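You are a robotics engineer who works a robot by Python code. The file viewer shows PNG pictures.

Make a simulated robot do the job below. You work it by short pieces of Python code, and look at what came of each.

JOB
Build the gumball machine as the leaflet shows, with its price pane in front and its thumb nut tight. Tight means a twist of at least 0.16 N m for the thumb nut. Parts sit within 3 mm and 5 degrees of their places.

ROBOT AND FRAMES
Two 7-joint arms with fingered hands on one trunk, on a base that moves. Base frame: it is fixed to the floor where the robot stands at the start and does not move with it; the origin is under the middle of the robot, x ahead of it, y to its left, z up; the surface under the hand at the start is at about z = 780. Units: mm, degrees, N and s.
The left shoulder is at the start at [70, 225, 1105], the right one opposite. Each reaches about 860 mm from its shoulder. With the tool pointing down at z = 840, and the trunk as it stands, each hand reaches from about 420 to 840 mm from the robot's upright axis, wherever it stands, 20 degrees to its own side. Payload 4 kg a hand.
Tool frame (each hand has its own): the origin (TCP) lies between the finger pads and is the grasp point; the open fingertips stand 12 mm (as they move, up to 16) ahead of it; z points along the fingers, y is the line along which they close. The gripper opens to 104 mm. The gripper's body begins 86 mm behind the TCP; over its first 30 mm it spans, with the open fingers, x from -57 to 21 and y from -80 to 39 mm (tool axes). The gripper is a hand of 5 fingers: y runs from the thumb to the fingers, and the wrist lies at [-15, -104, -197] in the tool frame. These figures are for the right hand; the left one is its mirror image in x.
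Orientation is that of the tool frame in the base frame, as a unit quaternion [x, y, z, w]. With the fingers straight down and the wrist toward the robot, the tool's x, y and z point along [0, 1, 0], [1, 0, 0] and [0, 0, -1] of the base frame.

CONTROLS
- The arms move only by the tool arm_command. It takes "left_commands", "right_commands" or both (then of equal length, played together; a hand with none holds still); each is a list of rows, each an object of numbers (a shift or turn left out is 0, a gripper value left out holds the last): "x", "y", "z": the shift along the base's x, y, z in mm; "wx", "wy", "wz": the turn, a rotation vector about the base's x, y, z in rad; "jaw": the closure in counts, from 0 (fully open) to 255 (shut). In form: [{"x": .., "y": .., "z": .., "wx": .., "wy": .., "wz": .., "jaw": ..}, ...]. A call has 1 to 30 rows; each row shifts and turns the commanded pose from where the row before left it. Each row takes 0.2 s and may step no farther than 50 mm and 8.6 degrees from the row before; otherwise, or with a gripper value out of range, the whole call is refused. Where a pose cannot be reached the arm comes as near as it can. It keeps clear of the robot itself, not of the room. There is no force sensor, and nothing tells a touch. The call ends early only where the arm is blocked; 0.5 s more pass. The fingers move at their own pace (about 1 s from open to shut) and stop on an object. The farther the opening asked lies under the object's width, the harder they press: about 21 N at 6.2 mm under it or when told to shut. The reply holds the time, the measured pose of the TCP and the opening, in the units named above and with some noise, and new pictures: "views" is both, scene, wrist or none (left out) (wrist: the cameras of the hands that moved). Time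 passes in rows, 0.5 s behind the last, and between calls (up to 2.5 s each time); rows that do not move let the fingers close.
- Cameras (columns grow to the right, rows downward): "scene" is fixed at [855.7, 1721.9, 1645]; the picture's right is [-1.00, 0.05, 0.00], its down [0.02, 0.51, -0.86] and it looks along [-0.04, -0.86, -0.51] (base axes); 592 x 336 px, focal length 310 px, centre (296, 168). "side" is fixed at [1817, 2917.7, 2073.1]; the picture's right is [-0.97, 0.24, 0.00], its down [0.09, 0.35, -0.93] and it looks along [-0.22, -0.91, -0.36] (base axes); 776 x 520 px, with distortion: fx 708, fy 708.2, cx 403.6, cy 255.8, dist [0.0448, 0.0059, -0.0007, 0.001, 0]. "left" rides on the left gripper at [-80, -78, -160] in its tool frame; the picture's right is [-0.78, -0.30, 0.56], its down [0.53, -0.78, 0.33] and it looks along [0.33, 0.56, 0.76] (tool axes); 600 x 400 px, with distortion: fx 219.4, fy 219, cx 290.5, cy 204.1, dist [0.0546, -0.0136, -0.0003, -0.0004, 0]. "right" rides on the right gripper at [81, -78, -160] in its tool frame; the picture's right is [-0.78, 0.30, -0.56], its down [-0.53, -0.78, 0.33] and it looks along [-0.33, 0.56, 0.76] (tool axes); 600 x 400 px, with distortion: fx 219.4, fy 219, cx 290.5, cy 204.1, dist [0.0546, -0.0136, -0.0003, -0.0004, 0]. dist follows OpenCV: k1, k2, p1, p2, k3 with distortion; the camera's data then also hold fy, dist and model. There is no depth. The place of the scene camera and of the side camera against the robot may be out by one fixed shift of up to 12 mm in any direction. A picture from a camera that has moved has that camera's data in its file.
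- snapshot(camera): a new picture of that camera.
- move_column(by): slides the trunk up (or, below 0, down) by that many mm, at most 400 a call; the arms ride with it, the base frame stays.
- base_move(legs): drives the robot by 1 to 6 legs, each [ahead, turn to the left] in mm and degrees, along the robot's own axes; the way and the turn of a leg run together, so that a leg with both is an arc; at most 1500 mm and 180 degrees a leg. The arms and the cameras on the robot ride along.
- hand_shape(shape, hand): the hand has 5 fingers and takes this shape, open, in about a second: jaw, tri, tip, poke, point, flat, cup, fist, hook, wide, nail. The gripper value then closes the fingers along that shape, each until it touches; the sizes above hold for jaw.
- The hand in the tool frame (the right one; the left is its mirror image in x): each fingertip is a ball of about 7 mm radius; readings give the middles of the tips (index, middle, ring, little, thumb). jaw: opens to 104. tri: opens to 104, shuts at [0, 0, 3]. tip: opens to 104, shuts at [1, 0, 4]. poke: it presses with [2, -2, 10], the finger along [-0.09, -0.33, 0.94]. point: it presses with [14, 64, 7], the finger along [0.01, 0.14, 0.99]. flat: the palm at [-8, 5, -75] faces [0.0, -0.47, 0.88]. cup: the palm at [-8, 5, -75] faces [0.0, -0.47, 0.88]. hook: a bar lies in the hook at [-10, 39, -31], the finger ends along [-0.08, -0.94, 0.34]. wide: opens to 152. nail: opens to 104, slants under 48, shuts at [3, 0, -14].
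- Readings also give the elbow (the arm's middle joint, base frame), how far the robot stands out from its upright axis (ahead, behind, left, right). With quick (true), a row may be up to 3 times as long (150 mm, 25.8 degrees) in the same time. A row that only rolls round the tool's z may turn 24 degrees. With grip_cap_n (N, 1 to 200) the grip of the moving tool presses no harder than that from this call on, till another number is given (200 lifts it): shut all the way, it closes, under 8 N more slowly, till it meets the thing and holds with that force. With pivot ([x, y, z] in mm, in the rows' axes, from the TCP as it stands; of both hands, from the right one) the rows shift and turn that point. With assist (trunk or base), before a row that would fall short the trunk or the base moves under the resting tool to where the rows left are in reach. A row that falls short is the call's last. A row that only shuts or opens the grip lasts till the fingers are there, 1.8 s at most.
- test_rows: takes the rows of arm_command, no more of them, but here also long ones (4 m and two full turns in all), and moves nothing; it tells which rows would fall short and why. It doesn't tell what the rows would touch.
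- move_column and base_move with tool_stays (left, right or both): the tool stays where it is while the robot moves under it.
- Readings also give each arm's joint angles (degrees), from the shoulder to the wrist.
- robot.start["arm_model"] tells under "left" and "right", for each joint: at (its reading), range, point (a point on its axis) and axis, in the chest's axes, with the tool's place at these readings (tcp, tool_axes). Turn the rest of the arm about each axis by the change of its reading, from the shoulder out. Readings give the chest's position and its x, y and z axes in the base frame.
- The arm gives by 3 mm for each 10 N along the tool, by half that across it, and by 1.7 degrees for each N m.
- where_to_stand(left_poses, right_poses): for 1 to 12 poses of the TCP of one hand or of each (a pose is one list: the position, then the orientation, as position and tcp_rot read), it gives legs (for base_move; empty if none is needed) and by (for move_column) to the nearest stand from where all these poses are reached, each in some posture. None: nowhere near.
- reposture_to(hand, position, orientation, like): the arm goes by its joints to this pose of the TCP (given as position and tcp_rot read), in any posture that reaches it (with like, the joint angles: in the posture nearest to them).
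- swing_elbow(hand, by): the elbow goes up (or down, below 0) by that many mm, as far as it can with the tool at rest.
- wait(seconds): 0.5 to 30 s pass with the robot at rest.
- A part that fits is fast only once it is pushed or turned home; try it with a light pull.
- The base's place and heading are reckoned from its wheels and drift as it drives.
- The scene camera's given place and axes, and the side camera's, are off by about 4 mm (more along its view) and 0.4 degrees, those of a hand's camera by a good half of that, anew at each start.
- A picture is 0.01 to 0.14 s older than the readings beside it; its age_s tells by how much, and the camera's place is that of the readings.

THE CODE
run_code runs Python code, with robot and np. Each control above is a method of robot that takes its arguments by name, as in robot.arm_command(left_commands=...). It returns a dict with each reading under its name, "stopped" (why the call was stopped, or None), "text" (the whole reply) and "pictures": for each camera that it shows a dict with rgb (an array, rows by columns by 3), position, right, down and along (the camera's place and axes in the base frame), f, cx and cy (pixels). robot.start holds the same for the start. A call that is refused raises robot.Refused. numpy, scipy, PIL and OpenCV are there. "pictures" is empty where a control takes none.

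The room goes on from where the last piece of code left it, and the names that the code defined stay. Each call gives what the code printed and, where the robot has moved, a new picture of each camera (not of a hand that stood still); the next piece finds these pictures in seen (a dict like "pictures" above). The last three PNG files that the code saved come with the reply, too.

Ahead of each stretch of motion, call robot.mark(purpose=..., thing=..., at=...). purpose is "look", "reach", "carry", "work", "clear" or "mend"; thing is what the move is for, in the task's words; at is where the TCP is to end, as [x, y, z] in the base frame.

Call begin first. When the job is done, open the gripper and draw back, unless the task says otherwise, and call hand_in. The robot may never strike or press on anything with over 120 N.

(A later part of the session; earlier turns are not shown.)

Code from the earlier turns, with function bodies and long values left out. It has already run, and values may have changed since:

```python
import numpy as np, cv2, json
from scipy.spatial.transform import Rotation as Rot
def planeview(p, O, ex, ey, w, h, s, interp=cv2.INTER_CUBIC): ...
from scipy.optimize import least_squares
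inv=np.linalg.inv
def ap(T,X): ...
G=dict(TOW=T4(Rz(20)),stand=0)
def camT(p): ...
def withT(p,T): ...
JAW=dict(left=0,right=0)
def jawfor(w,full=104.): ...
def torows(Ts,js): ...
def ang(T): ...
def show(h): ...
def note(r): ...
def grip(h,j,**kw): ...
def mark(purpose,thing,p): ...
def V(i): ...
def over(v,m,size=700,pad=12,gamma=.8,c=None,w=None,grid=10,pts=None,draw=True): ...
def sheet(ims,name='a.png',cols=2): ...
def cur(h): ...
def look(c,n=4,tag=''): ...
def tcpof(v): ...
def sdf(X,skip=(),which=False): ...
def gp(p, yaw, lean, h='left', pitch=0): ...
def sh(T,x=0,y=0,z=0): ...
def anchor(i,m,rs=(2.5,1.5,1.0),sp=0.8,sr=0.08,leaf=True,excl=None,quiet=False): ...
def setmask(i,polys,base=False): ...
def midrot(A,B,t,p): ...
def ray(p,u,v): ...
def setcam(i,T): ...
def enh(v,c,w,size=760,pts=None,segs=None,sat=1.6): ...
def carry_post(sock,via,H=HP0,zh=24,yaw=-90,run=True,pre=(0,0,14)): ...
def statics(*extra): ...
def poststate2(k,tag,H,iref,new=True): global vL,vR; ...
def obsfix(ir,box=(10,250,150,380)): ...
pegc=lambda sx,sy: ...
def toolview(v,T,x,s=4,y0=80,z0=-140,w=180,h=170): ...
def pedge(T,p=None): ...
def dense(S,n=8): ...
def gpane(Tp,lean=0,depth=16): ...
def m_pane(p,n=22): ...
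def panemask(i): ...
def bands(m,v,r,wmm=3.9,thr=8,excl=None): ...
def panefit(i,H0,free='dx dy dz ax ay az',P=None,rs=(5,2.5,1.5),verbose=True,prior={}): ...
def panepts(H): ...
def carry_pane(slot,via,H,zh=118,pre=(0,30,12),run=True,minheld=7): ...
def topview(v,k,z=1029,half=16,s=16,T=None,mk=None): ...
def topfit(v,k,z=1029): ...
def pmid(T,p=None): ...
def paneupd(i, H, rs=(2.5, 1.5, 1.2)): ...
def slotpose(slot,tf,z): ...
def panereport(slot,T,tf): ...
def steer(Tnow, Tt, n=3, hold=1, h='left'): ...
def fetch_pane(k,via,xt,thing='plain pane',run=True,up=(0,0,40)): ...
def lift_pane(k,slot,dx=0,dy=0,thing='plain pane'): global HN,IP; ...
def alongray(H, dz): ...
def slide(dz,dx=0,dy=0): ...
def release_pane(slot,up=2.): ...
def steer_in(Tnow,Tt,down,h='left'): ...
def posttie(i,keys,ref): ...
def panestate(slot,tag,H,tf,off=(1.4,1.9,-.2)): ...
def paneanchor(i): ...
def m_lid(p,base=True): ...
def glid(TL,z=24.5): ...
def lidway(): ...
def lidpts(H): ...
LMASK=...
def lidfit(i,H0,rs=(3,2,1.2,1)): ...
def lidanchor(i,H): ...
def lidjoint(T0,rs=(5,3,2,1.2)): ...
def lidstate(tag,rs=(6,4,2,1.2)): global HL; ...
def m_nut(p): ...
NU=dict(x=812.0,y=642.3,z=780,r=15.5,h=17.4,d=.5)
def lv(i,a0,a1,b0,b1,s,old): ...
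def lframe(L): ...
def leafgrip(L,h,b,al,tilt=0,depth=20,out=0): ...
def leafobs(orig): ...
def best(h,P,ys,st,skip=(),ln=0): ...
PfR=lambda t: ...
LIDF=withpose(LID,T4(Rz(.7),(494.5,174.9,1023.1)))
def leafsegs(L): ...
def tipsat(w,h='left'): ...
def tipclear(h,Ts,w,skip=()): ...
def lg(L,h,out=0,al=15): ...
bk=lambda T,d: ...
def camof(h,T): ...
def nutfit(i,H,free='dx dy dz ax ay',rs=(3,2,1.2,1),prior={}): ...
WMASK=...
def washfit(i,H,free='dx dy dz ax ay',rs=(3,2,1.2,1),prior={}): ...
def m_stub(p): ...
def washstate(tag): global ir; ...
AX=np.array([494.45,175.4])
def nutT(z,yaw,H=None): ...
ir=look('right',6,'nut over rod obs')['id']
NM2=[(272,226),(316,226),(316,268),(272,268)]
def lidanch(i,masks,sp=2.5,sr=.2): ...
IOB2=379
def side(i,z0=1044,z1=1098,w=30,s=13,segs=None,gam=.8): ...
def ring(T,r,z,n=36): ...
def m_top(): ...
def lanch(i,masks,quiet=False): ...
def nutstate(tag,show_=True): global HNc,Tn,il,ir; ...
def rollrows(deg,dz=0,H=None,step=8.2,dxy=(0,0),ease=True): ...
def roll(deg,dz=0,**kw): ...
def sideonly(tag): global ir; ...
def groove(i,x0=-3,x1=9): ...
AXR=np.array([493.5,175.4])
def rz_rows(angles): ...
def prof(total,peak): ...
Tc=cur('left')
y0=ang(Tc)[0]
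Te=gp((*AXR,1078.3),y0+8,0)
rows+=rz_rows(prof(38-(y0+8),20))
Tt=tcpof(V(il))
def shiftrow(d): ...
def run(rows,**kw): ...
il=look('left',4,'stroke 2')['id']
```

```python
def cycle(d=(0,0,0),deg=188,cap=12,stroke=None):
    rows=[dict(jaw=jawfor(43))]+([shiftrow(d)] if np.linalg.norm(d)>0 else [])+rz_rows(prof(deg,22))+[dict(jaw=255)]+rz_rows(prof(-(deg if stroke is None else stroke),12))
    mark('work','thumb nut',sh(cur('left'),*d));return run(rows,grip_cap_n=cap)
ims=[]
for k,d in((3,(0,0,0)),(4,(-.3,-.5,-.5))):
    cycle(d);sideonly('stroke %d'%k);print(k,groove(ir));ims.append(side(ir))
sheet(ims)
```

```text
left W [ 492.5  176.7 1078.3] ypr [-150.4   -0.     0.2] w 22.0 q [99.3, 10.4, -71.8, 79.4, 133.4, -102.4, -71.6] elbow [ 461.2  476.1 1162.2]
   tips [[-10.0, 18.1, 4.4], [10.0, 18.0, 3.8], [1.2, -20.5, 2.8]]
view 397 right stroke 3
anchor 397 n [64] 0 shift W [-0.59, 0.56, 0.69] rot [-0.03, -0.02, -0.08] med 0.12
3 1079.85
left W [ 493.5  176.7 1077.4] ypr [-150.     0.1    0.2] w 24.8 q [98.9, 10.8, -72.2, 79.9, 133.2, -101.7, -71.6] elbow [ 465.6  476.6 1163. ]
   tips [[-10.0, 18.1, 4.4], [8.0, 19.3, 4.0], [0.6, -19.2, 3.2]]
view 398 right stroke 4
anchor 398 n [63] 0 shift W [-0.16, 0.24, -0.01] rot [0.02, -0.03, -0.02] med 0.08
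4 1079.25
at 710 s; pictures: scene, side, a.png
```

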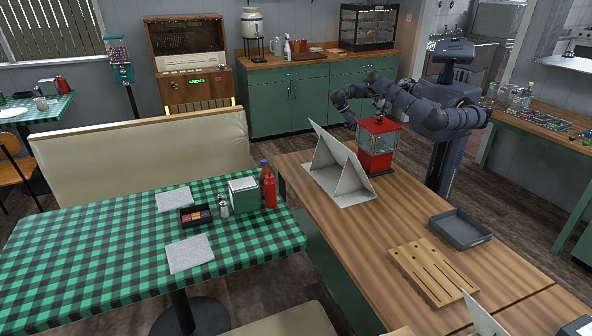

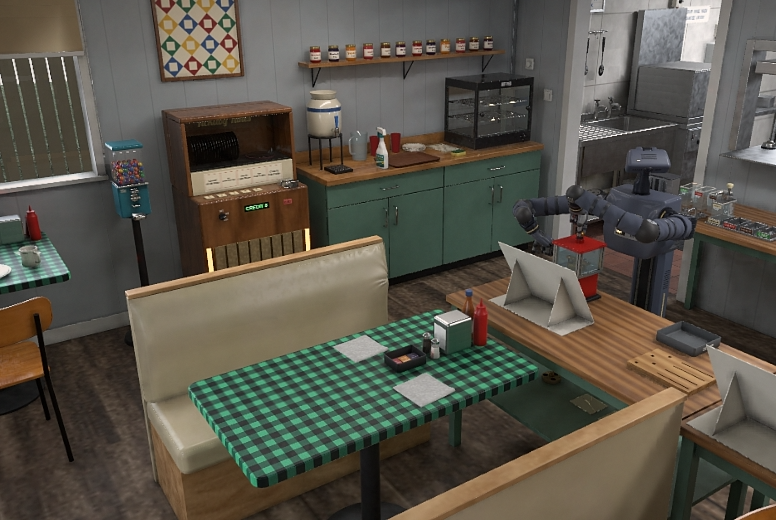

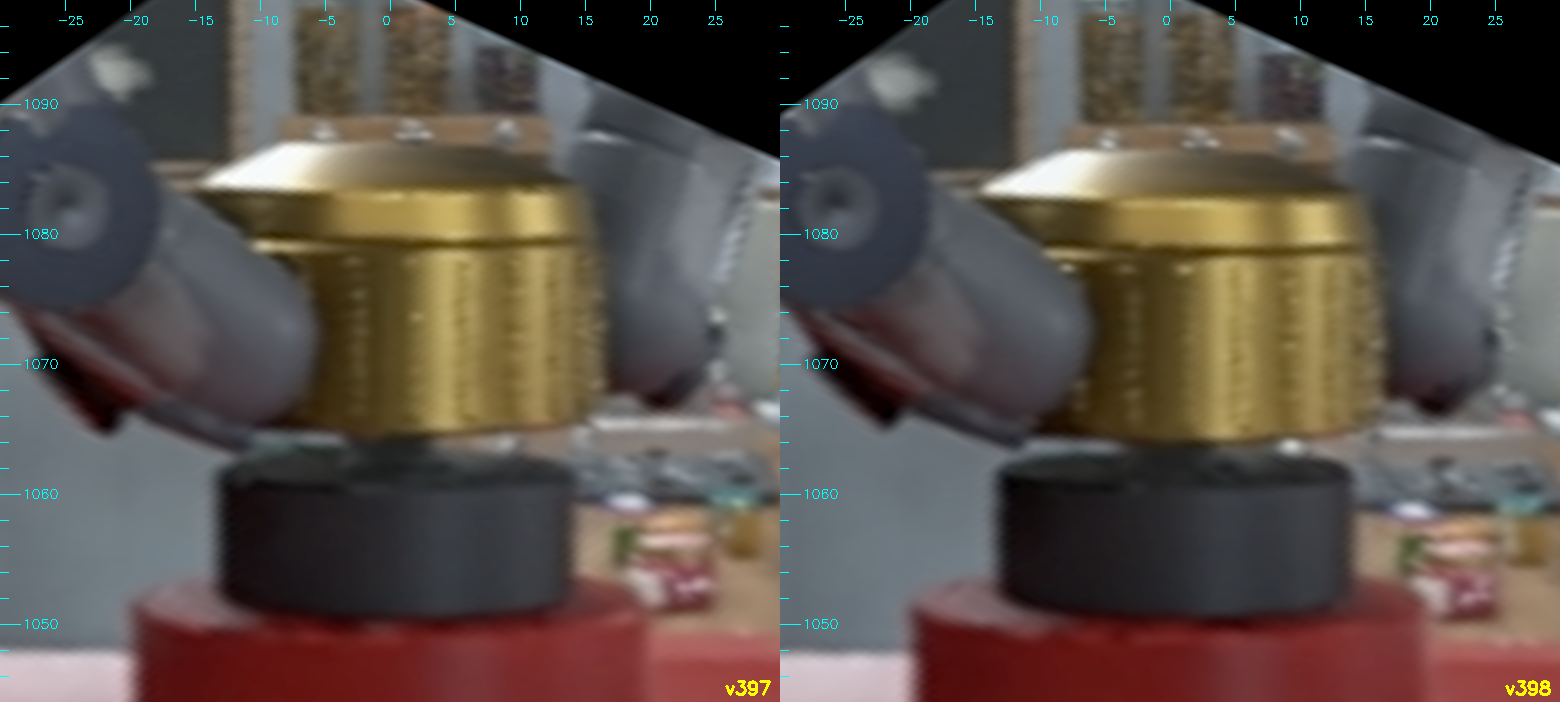

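```python
ims=[];gz=1079.25
for k in(5,6,7):
    cycle((0,0,-.65));sideonly('stroke %d'%k);g=groove(ir);print(k,g);ims.append(side(ir))
    if gz-g<.45: print('less than a full step');break
    gz=g
sheet(ims[-2:])
```

```text
left W [ 492.9  176.4 1076.1] ypr [-150.     0.1    0.2] w 23.9 q [100.3, 10.9, -73.4, 79.5, 134.6, -101.3, -72.2] elbow [ 462.   476.1 1165.2]
   tips [[-8.6, 18.5, 4.3], [8.9, 18.2, 3.2], [-0.4, -21.9, 2.8]]
view 399 right stroke 5
anchor 399 n [63] 0 shift W [-0.09, 0.6, -0.0] rot [0.01, -0.02, -0.05] med 0.08
5 1078.65
left W [ 493.   176.1 1076.1] ypr [-150.3    0.     0.2] w 24.6 q [100.4, 10.9, -73.8, 79.5, 134.7, -101.2, -72.5] elbow [ 462.   476.1 1165.2]
   tips [[-10.3, 18.0, 4.4], [7.9, 17.5, 4.0], [-0.7, -21.7, 2.0]]
view 400 right stroke 6
anchor 400 n [63] 0 shift W [-0.12, 0.44, 0.05] rot [0.0, -0.01, -0.04] med 0.08
6 1078.0
left W [ 493.   175.7 1075.1] ypr [-150.3   -0.3    0.1] w 22.4 q [100.4, 11.2, -74.5, 80.2, 134.5, -100.6, -72.9] elbow [ 460.9  479.5 1170.1]
   tips [[-10.3, 18.0, 4.4], [7.7, 18.9, 4.0], [-0.7, -21.5, 2.9]]
view 401 right stroke 7
anchor 401 n [65] 0 shift W [-0.2, 0.89, -0.14] rot [0.02, -0.06, -0.05] med 0.09
7 1077.3
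at 735 s; pictures: scene, side, a.png
```

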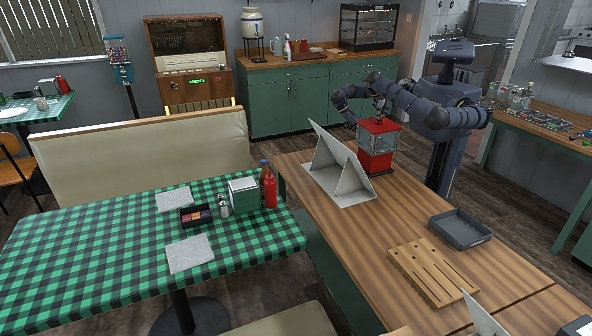

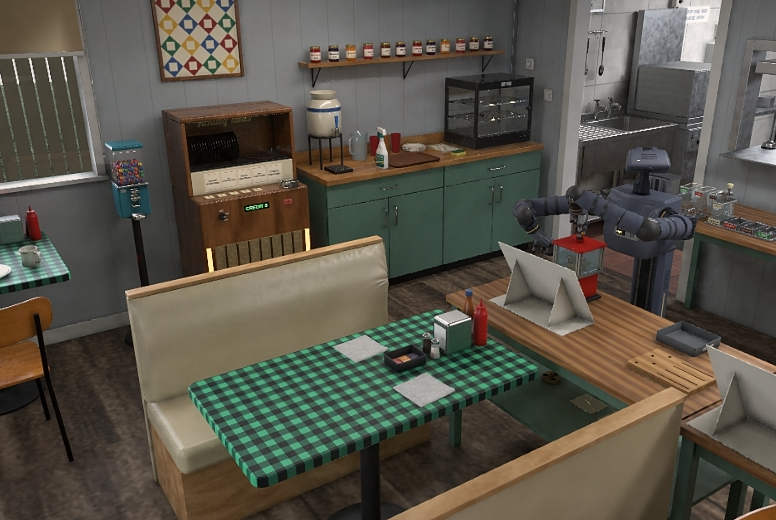

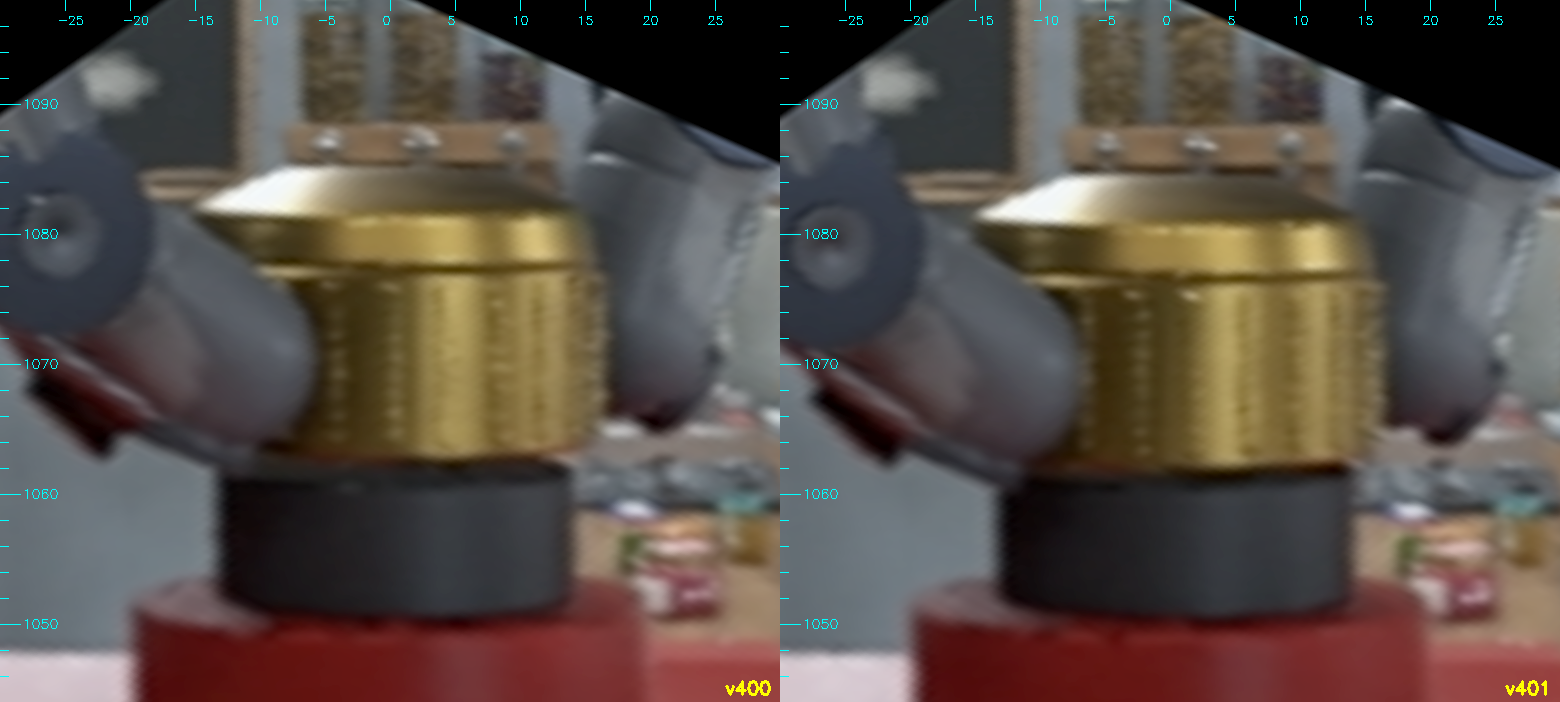

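```python
cycle((0,0,-.3),stroke=120)
sideonly('stroke 8a');print(groove(ir,-13,-9),groove(ir,9,13),groove(401,9,13));il=look('left',4,'stroke 8a')['id']
sheet([side(ir),enh(V(il),(295,248),90,size=702)])
```

```text
left W [ 492.5  175.  1075.2] ypr [-82.3  -0.    0.3] w 21.7 q [112.6, 29.5, -85.7, 108.0, 117.0, -61.3, -5.8] elbow [ 407.3  575.9 1221.7]
   tips [[-8.8, 17.1, 3.4], [8.1, 17.8, 3.6], [-0.7, -21.5, 2.9]]
view 402 right stroke 8a
anchor 402 n [64] 0 shift W [-0.28, 0.38, -0.11] rot [0.03, -0.02, -0.01] med 0.07
1077.55 1078.15 1077.5
view 403 left stroke 8a
at 743 s; pictures: scene, left, side, a.png
```

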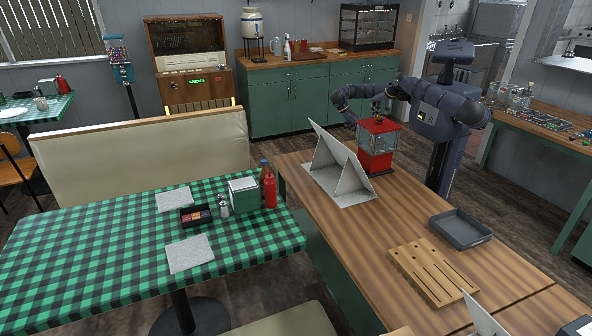

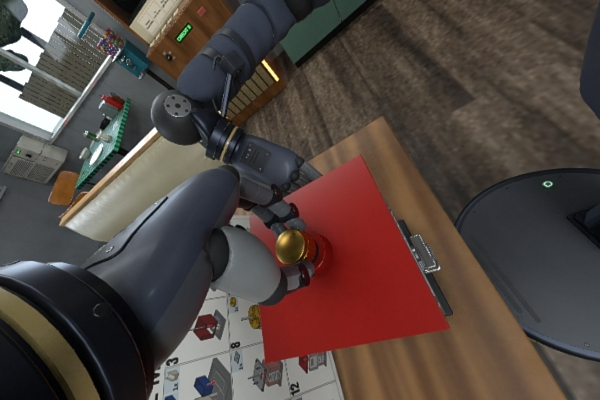

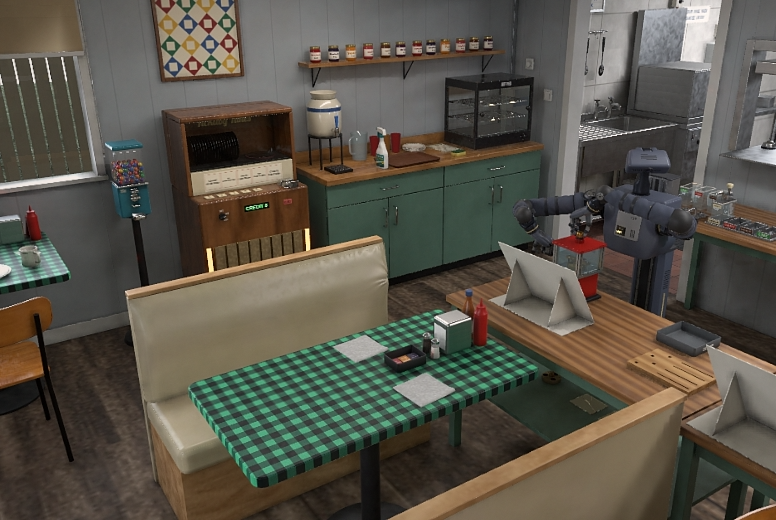

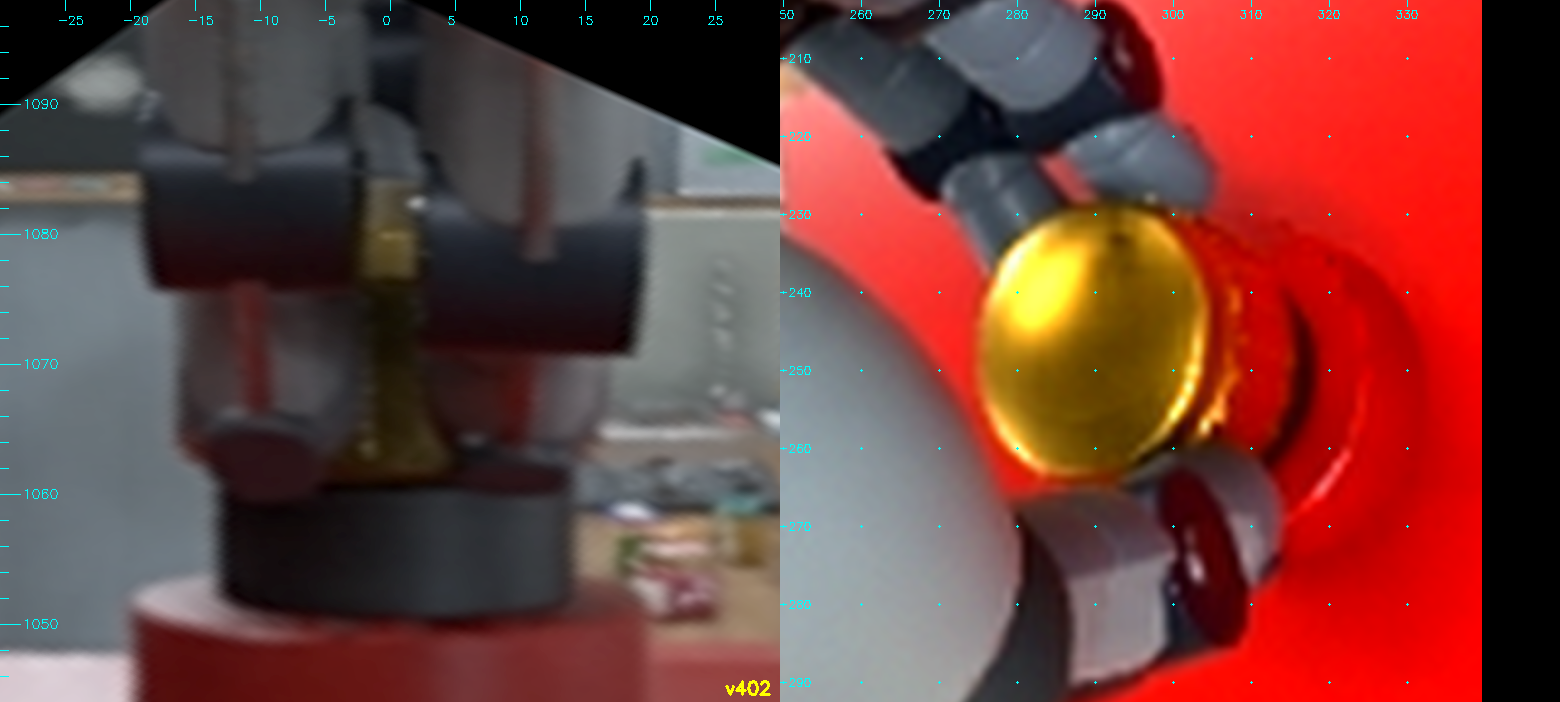

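```python
mark('work','thumb nut',cur('left'))
run(rz_rows(prof(-68,10)))
sideonly('stroke 8b');print(groove(ir));il=look('left',4,'stroke 8b')['id']
sheet([side(401),side(ir)])
```

```text
left W [ 493.5  175.9 1075.2] ypr [-149.9   -0.     0.1] w 20.7 q [100.6, 11.3, -75.0, 80.0, 135.0, -100.2, -72.9] elbow [ 461.3  477.9 1173.6]
   tips [[-8.6, 18.2, 3.8], [7.7, 18.8, 5.9], [-0.4, -20.2, 3.1]]
view 404 right stroke 8b
anchor 404 n [63] 0 shift W [-0.62, 0.79, -0.01] rot [0.0, -0.02, -0.05] med 0.1
1076.65
view 405 left stroke 8b
at 745 s; pictures: scene, left, side, a.png
```

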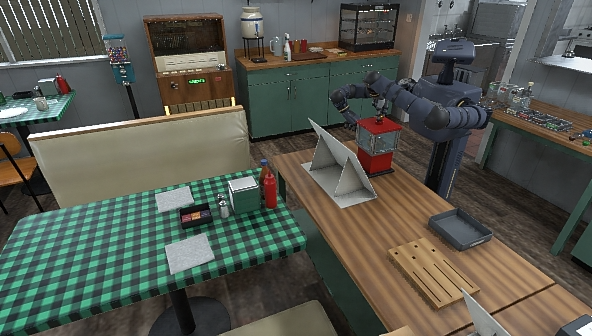

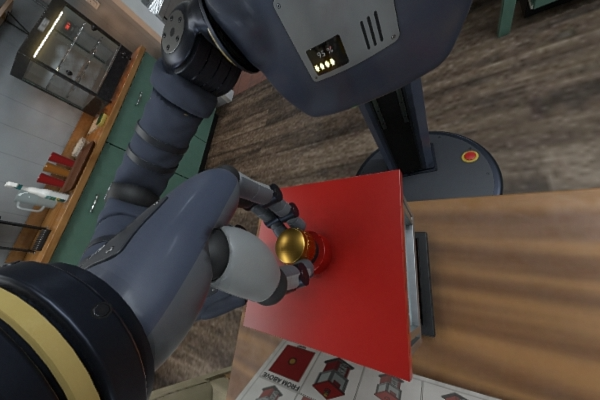

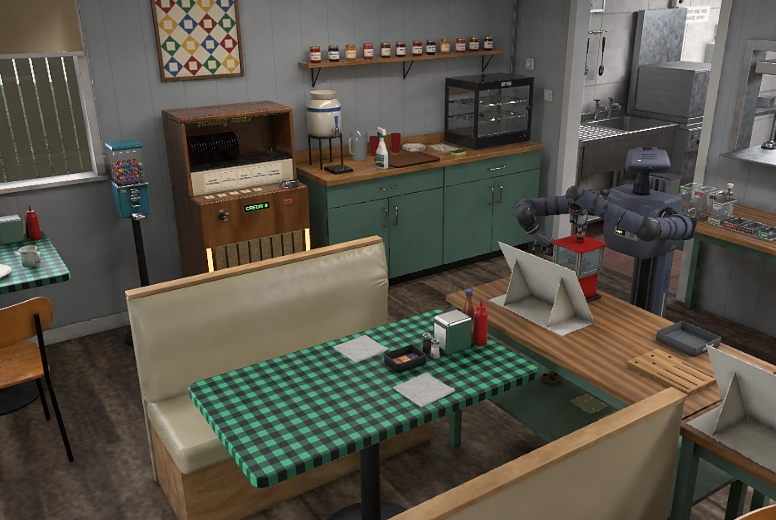

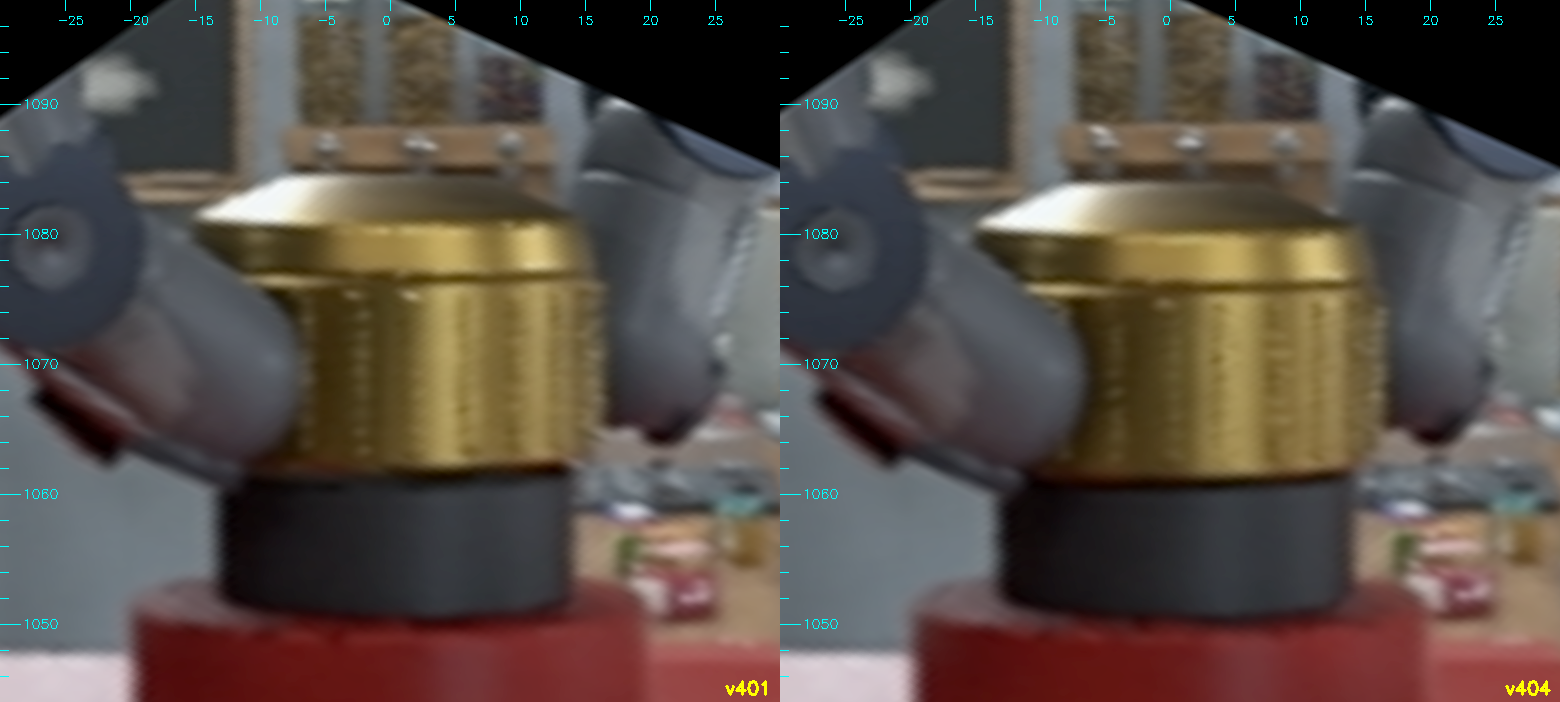

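```python
cycle((0,0,-.3),stroke=55)
sideonly('stroke 9a');print(groove(ir,-8,0),groove(404,-3,9));il=look('left',4,'stroke 9a')['id']
sheet([side(ir),enh(V(il),(295,248),90,size=702)])
```

```text
left W [ 494.4  174.2 1074.2] ypr [-17.3  -0.1   0.3] w 21.9 q [137.2, 20.1, -102.2, 118.8, 94.8, -65.4, 79.9] elbow [ 357.2  519.2 1331. ]
   tips [[-8.0, 16.4, 4.9], [9.0, 18.2, 4.0], [-0.3, -21.1, 3.2]]
view 406 right stroke 9a
anchor 406 n [62] 0 shift W [-0.1, 0.17, -0.26] rot [0.05, 0.01, -0.02] med 0.08
1076.95 1076.65
view 407 left stroke 9a
at 751 s; pictures: scene, left, side, a.png
```

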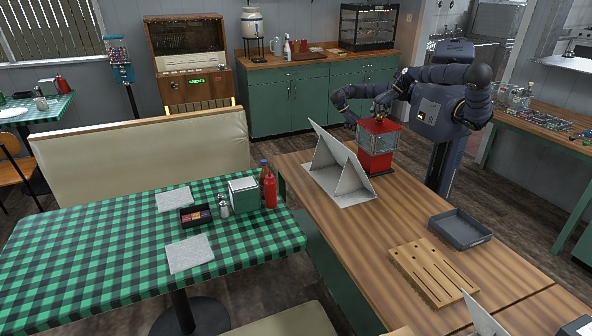

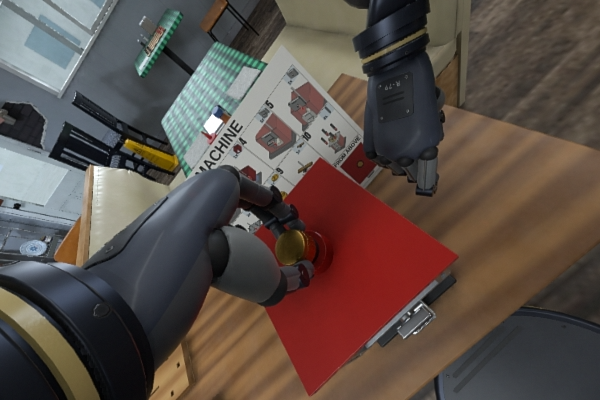

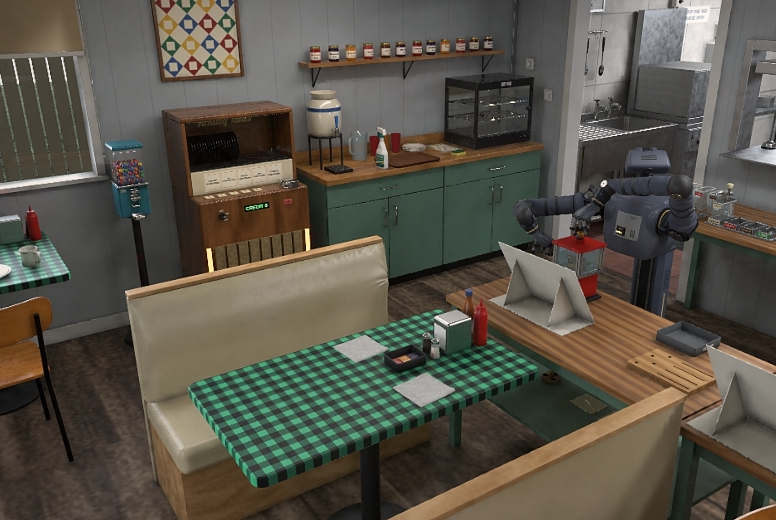

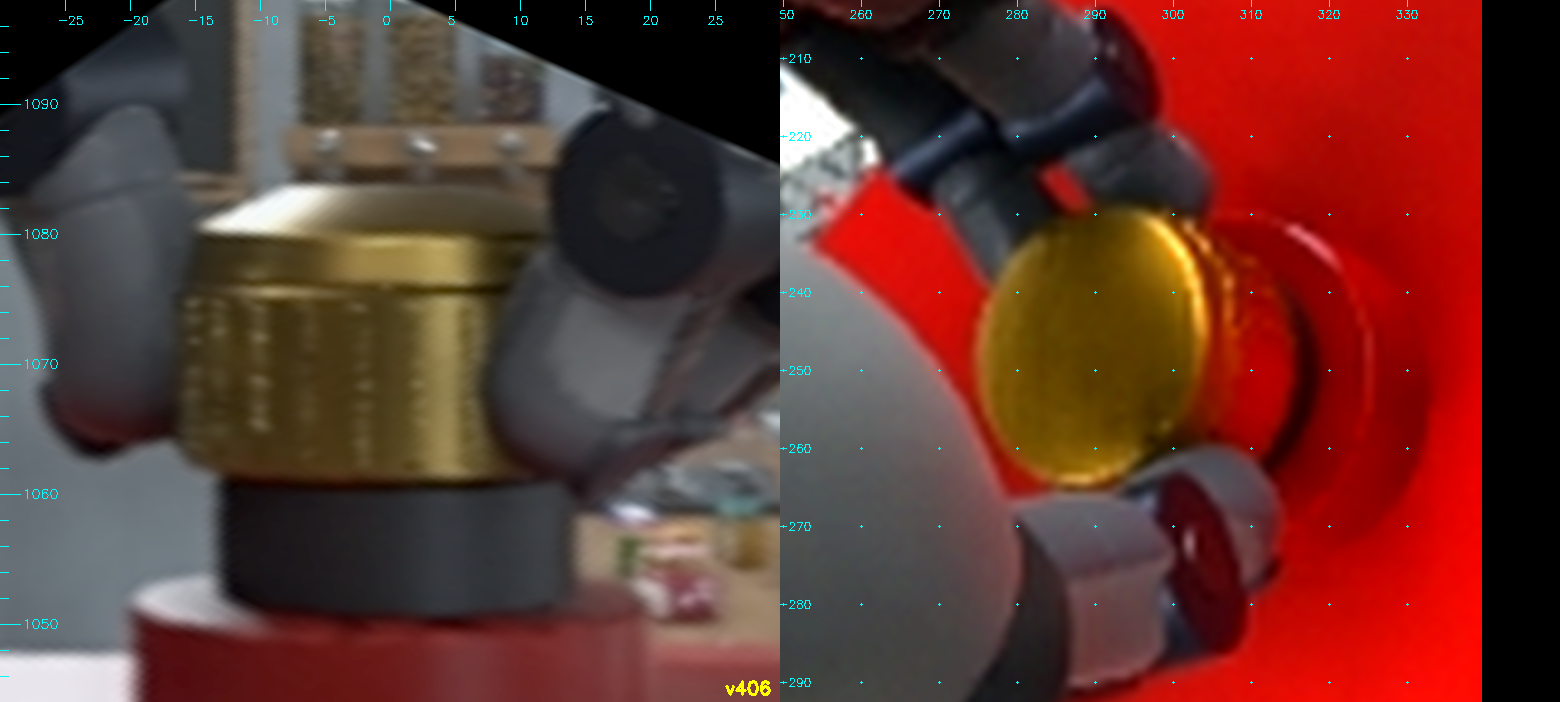

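```python
mark('work','thumb nut',cur('left'))
run(rz_rows(prof(-65,9)))
sideonly('stroke 9b');print(groove(ir,-2,2));il=look('left',4,'stroke 9b')['id']
sheet([side(402),side(ir),enh(V(403),(295,248),90,size=702),enh(V(il),(295,248),90,size=702)])
```

```text
left W [ 492.3  173.7 1074.9] ypr [-82.3  -0.1  -0. ] w 20.9 q [112.9, 29.4, -86.1, 107.7, 117.7, -61.2, -6.2] elbow [ 408.3  575.1 1223.3]
   tips [[-8.2, 16.9, 5.4], [9.0, 18.2, 4.0], [-0.1, -20.5, 2.8]]
view 408 right stroke 9b
anchor 408 n [61] 0 shift W [-0.26, 0.13, -0.21] rot [0.03, -0.0, -0.02] med 0.08
1076.25
view 409 left stroke 9b
at 753 s; pictures: scene, left, side, a.png
```

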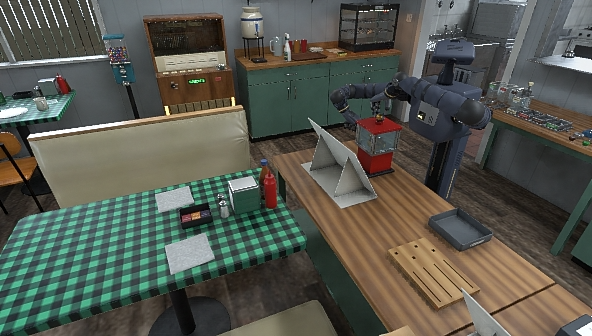

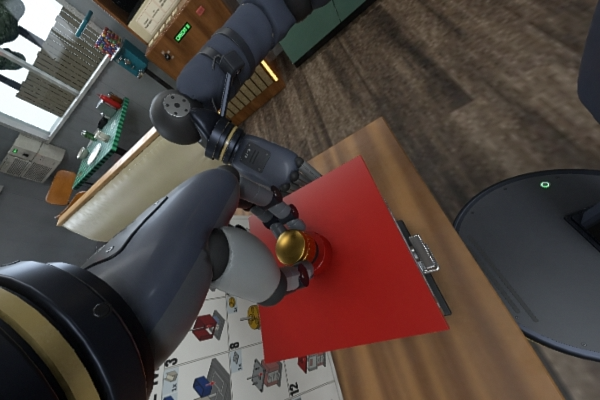

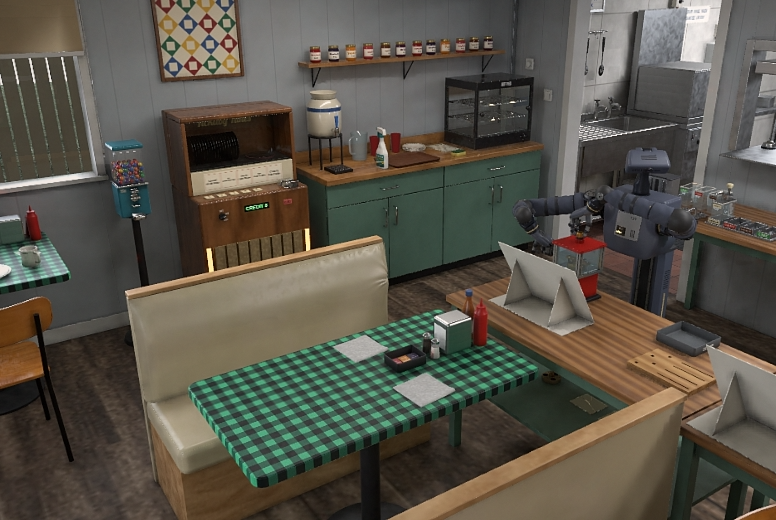

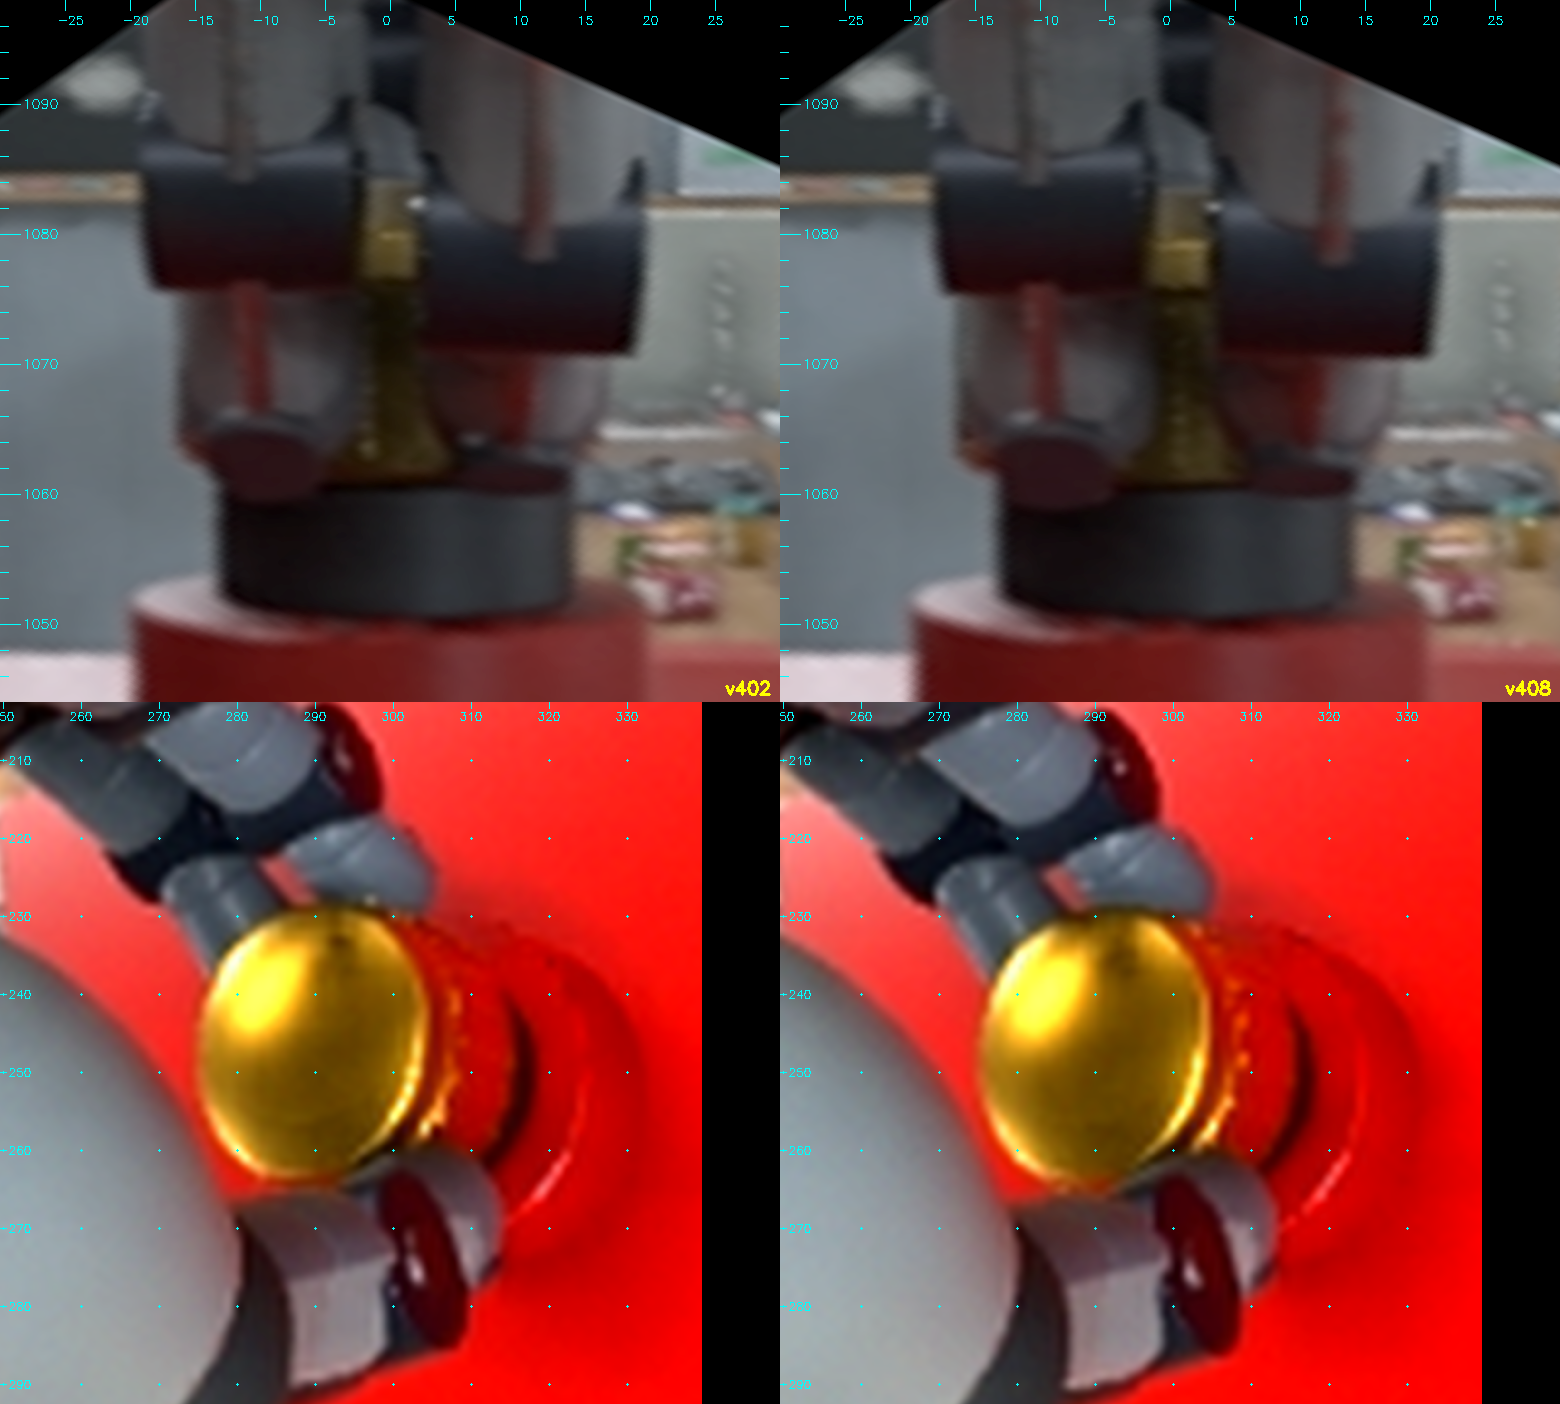

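```python
def rotbetween(i,j):
    # rotation of the camera from view i to view j, from features off the bench and the robot; W rotation vector in degrees
    a,b=V(i),V(j);ga,gb=[cv2.cvtColor(np.clip(v['rgb'],0,255).astype(np.uint8),cv2.COLOR_RGB2GRAY) for v in(a,b)]
    gb=np.clip(gb*(ga.mean()/gb.mean()),0,255).astype(np.uint8)
    m=np.full((400,600),255,np.uint8);cv2.fillPoly(m,[np.array(LMASK,np.int32)],0);m=cv2.erode(m,np.ones((21,21),np.uint8))
    p=cv2.goodFeaturesToTrack(ga,500,.01,6,mask=m);q,st,_=cv2.calcOpticalFlowPyrLK(ga,gb,p,None,winSize=(15,15),maxLevel=3)
    p,q=p[st[:,0]>0,0],q[st[:,0]>0,0];ra=np.array([ray(a,*k)[1] for k in p]);b2=withT(b,camT(a));rb=np.array([ray(b2,*k)[1] for k in q]);o=a['position']
    keep=[]
    for r in ra:
        X=o+r*np.arange(60,1100,20.)[:,None];hit=(sdf(X)<25).any() or (np.hypot(X[:,0]-92,X[:,1]-183)<290).any() or ((X[:,1]>-420)&(X[:,1]<60)&(X[:,0]>100)&(X[:,0]<680)&(X[:,2]>880)&(X[:,2]<1200)).any();keep.append(not hit)
    k=np.array(keep);ra,rb=ra[k],rb[k]
    so=least_squares(lambda w:(Rot.from_rotvec(np.radians(w)).apply(rb)-ra).ravel()*219,np.zeros(3),loss='cauchy',f_scale=.15)
    return so.x.round(3).tolist(),int(k.sum()),round(float(np.median(np.abs(so.fun))),2)
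print(rotbetween(403,409),rotbetween(396,405))
mark('work','thumb nut',cur('left'))
run(rz_rows(prof(-45,8)))
sideonly('stroke 9c');print(groove(ir,3,10));il=look('left',4,'stroke 9c')['id']
sheet([side(ir),enh(V(il),(295,248),90,size=702)])
```

```text
([0.107, 0.303, -0.04], 105, 0.03) ([0.319, -0.008, 0.21], 23, 0.05)
left W [ 492.5  174.7 1074.2] ypr [-126.8   -0.1    0.2] w 20.9 q [102.0, 18.9, -76.7, 89.7, 131.9, -85.2, -53.5] elbow [ 445.2  519.4 1176.6]
   tips [[-10.0, 17.2, 5.2], [9.0, 18.2, 4.0], [-1.7, -21.1, 3.4]]
view 410 right stroke 9c
anchor 410 n [62] 0 shift W [-0.51, 0.47, 0.01] rot [0.01, -0.02, -0.04] med 0.09
1076.15
view 411 left stroke 9c
at 755 s; pictures: scene, left, side, a.png
```

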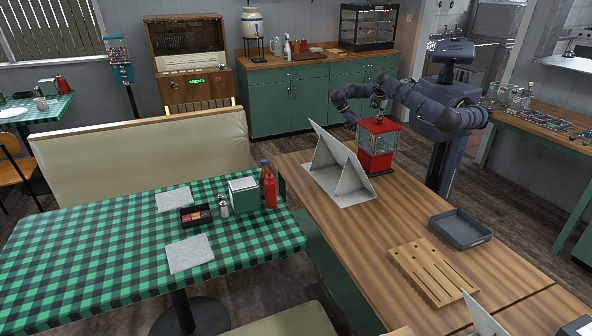

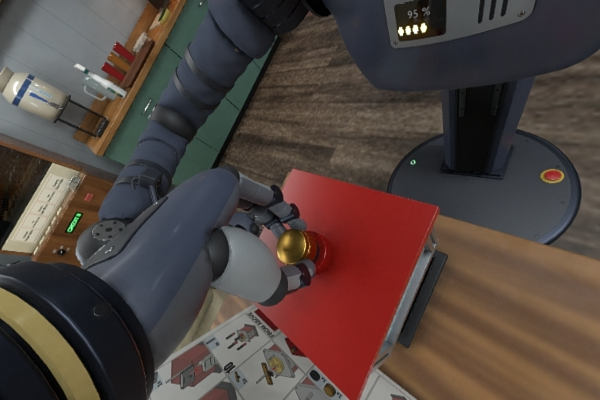

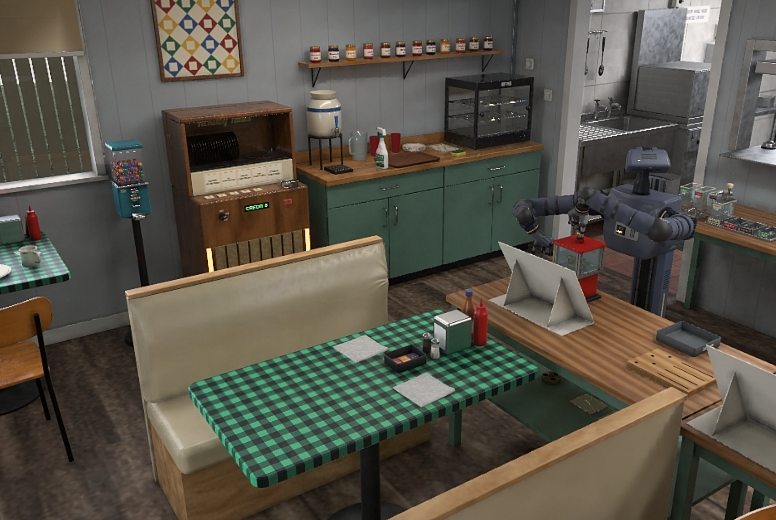

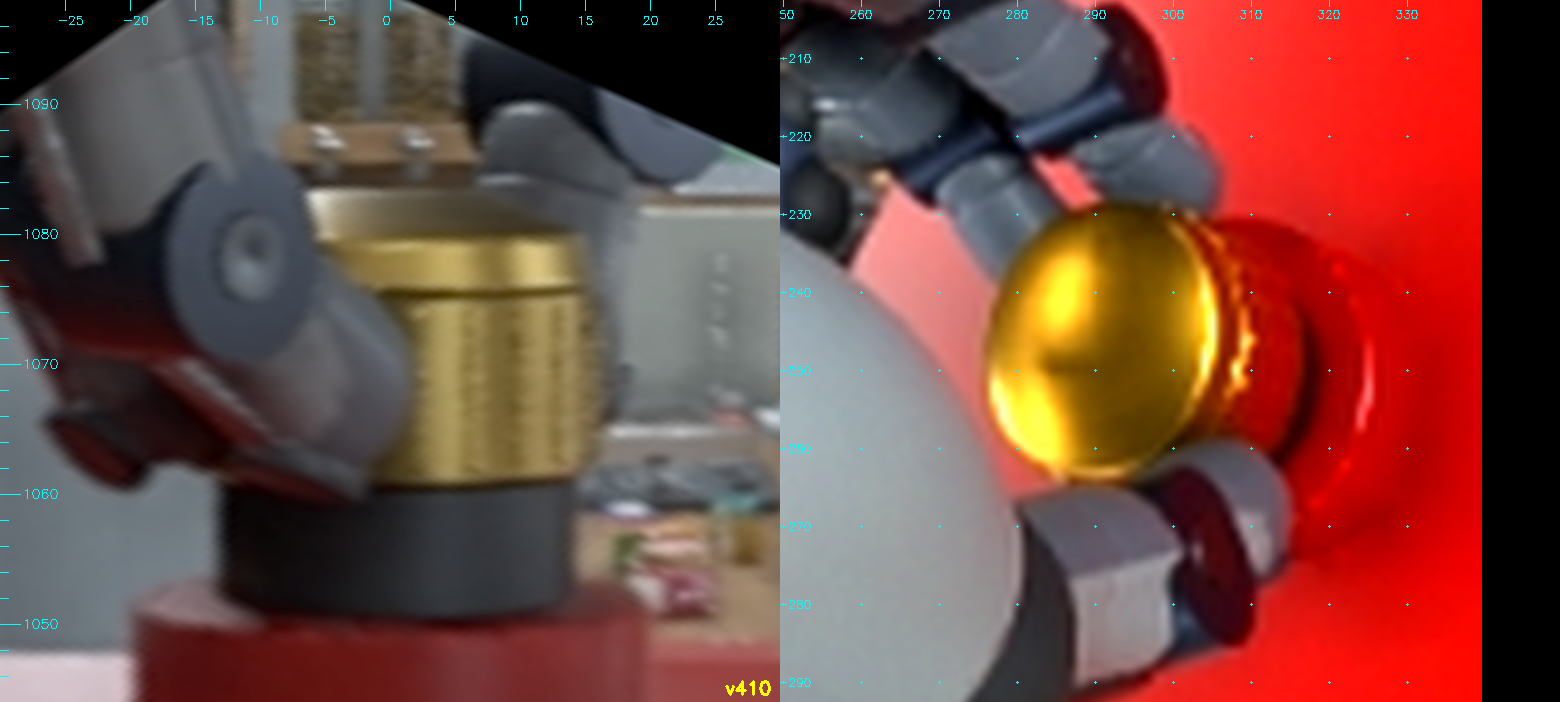

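```python
mark('work','thumb nut',cur('left'))
run(rz_rows(prof(-23,6)))
sideonly('stroke 9d');print(groove(ir));il=look('left',6,'stroke 9d')['id']
print(rotbetween(405,il),rotbetween(396,il))
sheet([side(404),side(ir),enh(V(405),(295,248),90,size=702),enh(V(il),(295,248),90,size=702)])
```

```text
left W [ 492.9  176.1 1074.1] ypr [-149.5   -0.3    0.3] w 21.0 q [100.8, 11.6, -75.0, 80.4, 134.9, -99.8, -72.6] elbow [ 462.1  479.3 1169.9]
   tips [[-8.8, 17.7, 4.5], [9.0, 18.2, 4.0], [-6.3, -19.9, 2.6]]
view 412 right stroke 9d
anchor 412 n [63] 0 shift W [-0.83, 0.81, 0.35] rot [-0.02, -0.03, -0.08] med 0.11
1076.15
view 413 left stroke 9d
([-0.105, -0.289, 0.397], 25, 0.33) ([0.203, -0.346, 0.634], 22, 0.12)
at 756 s; pictures: scene, left, side, a.png
```

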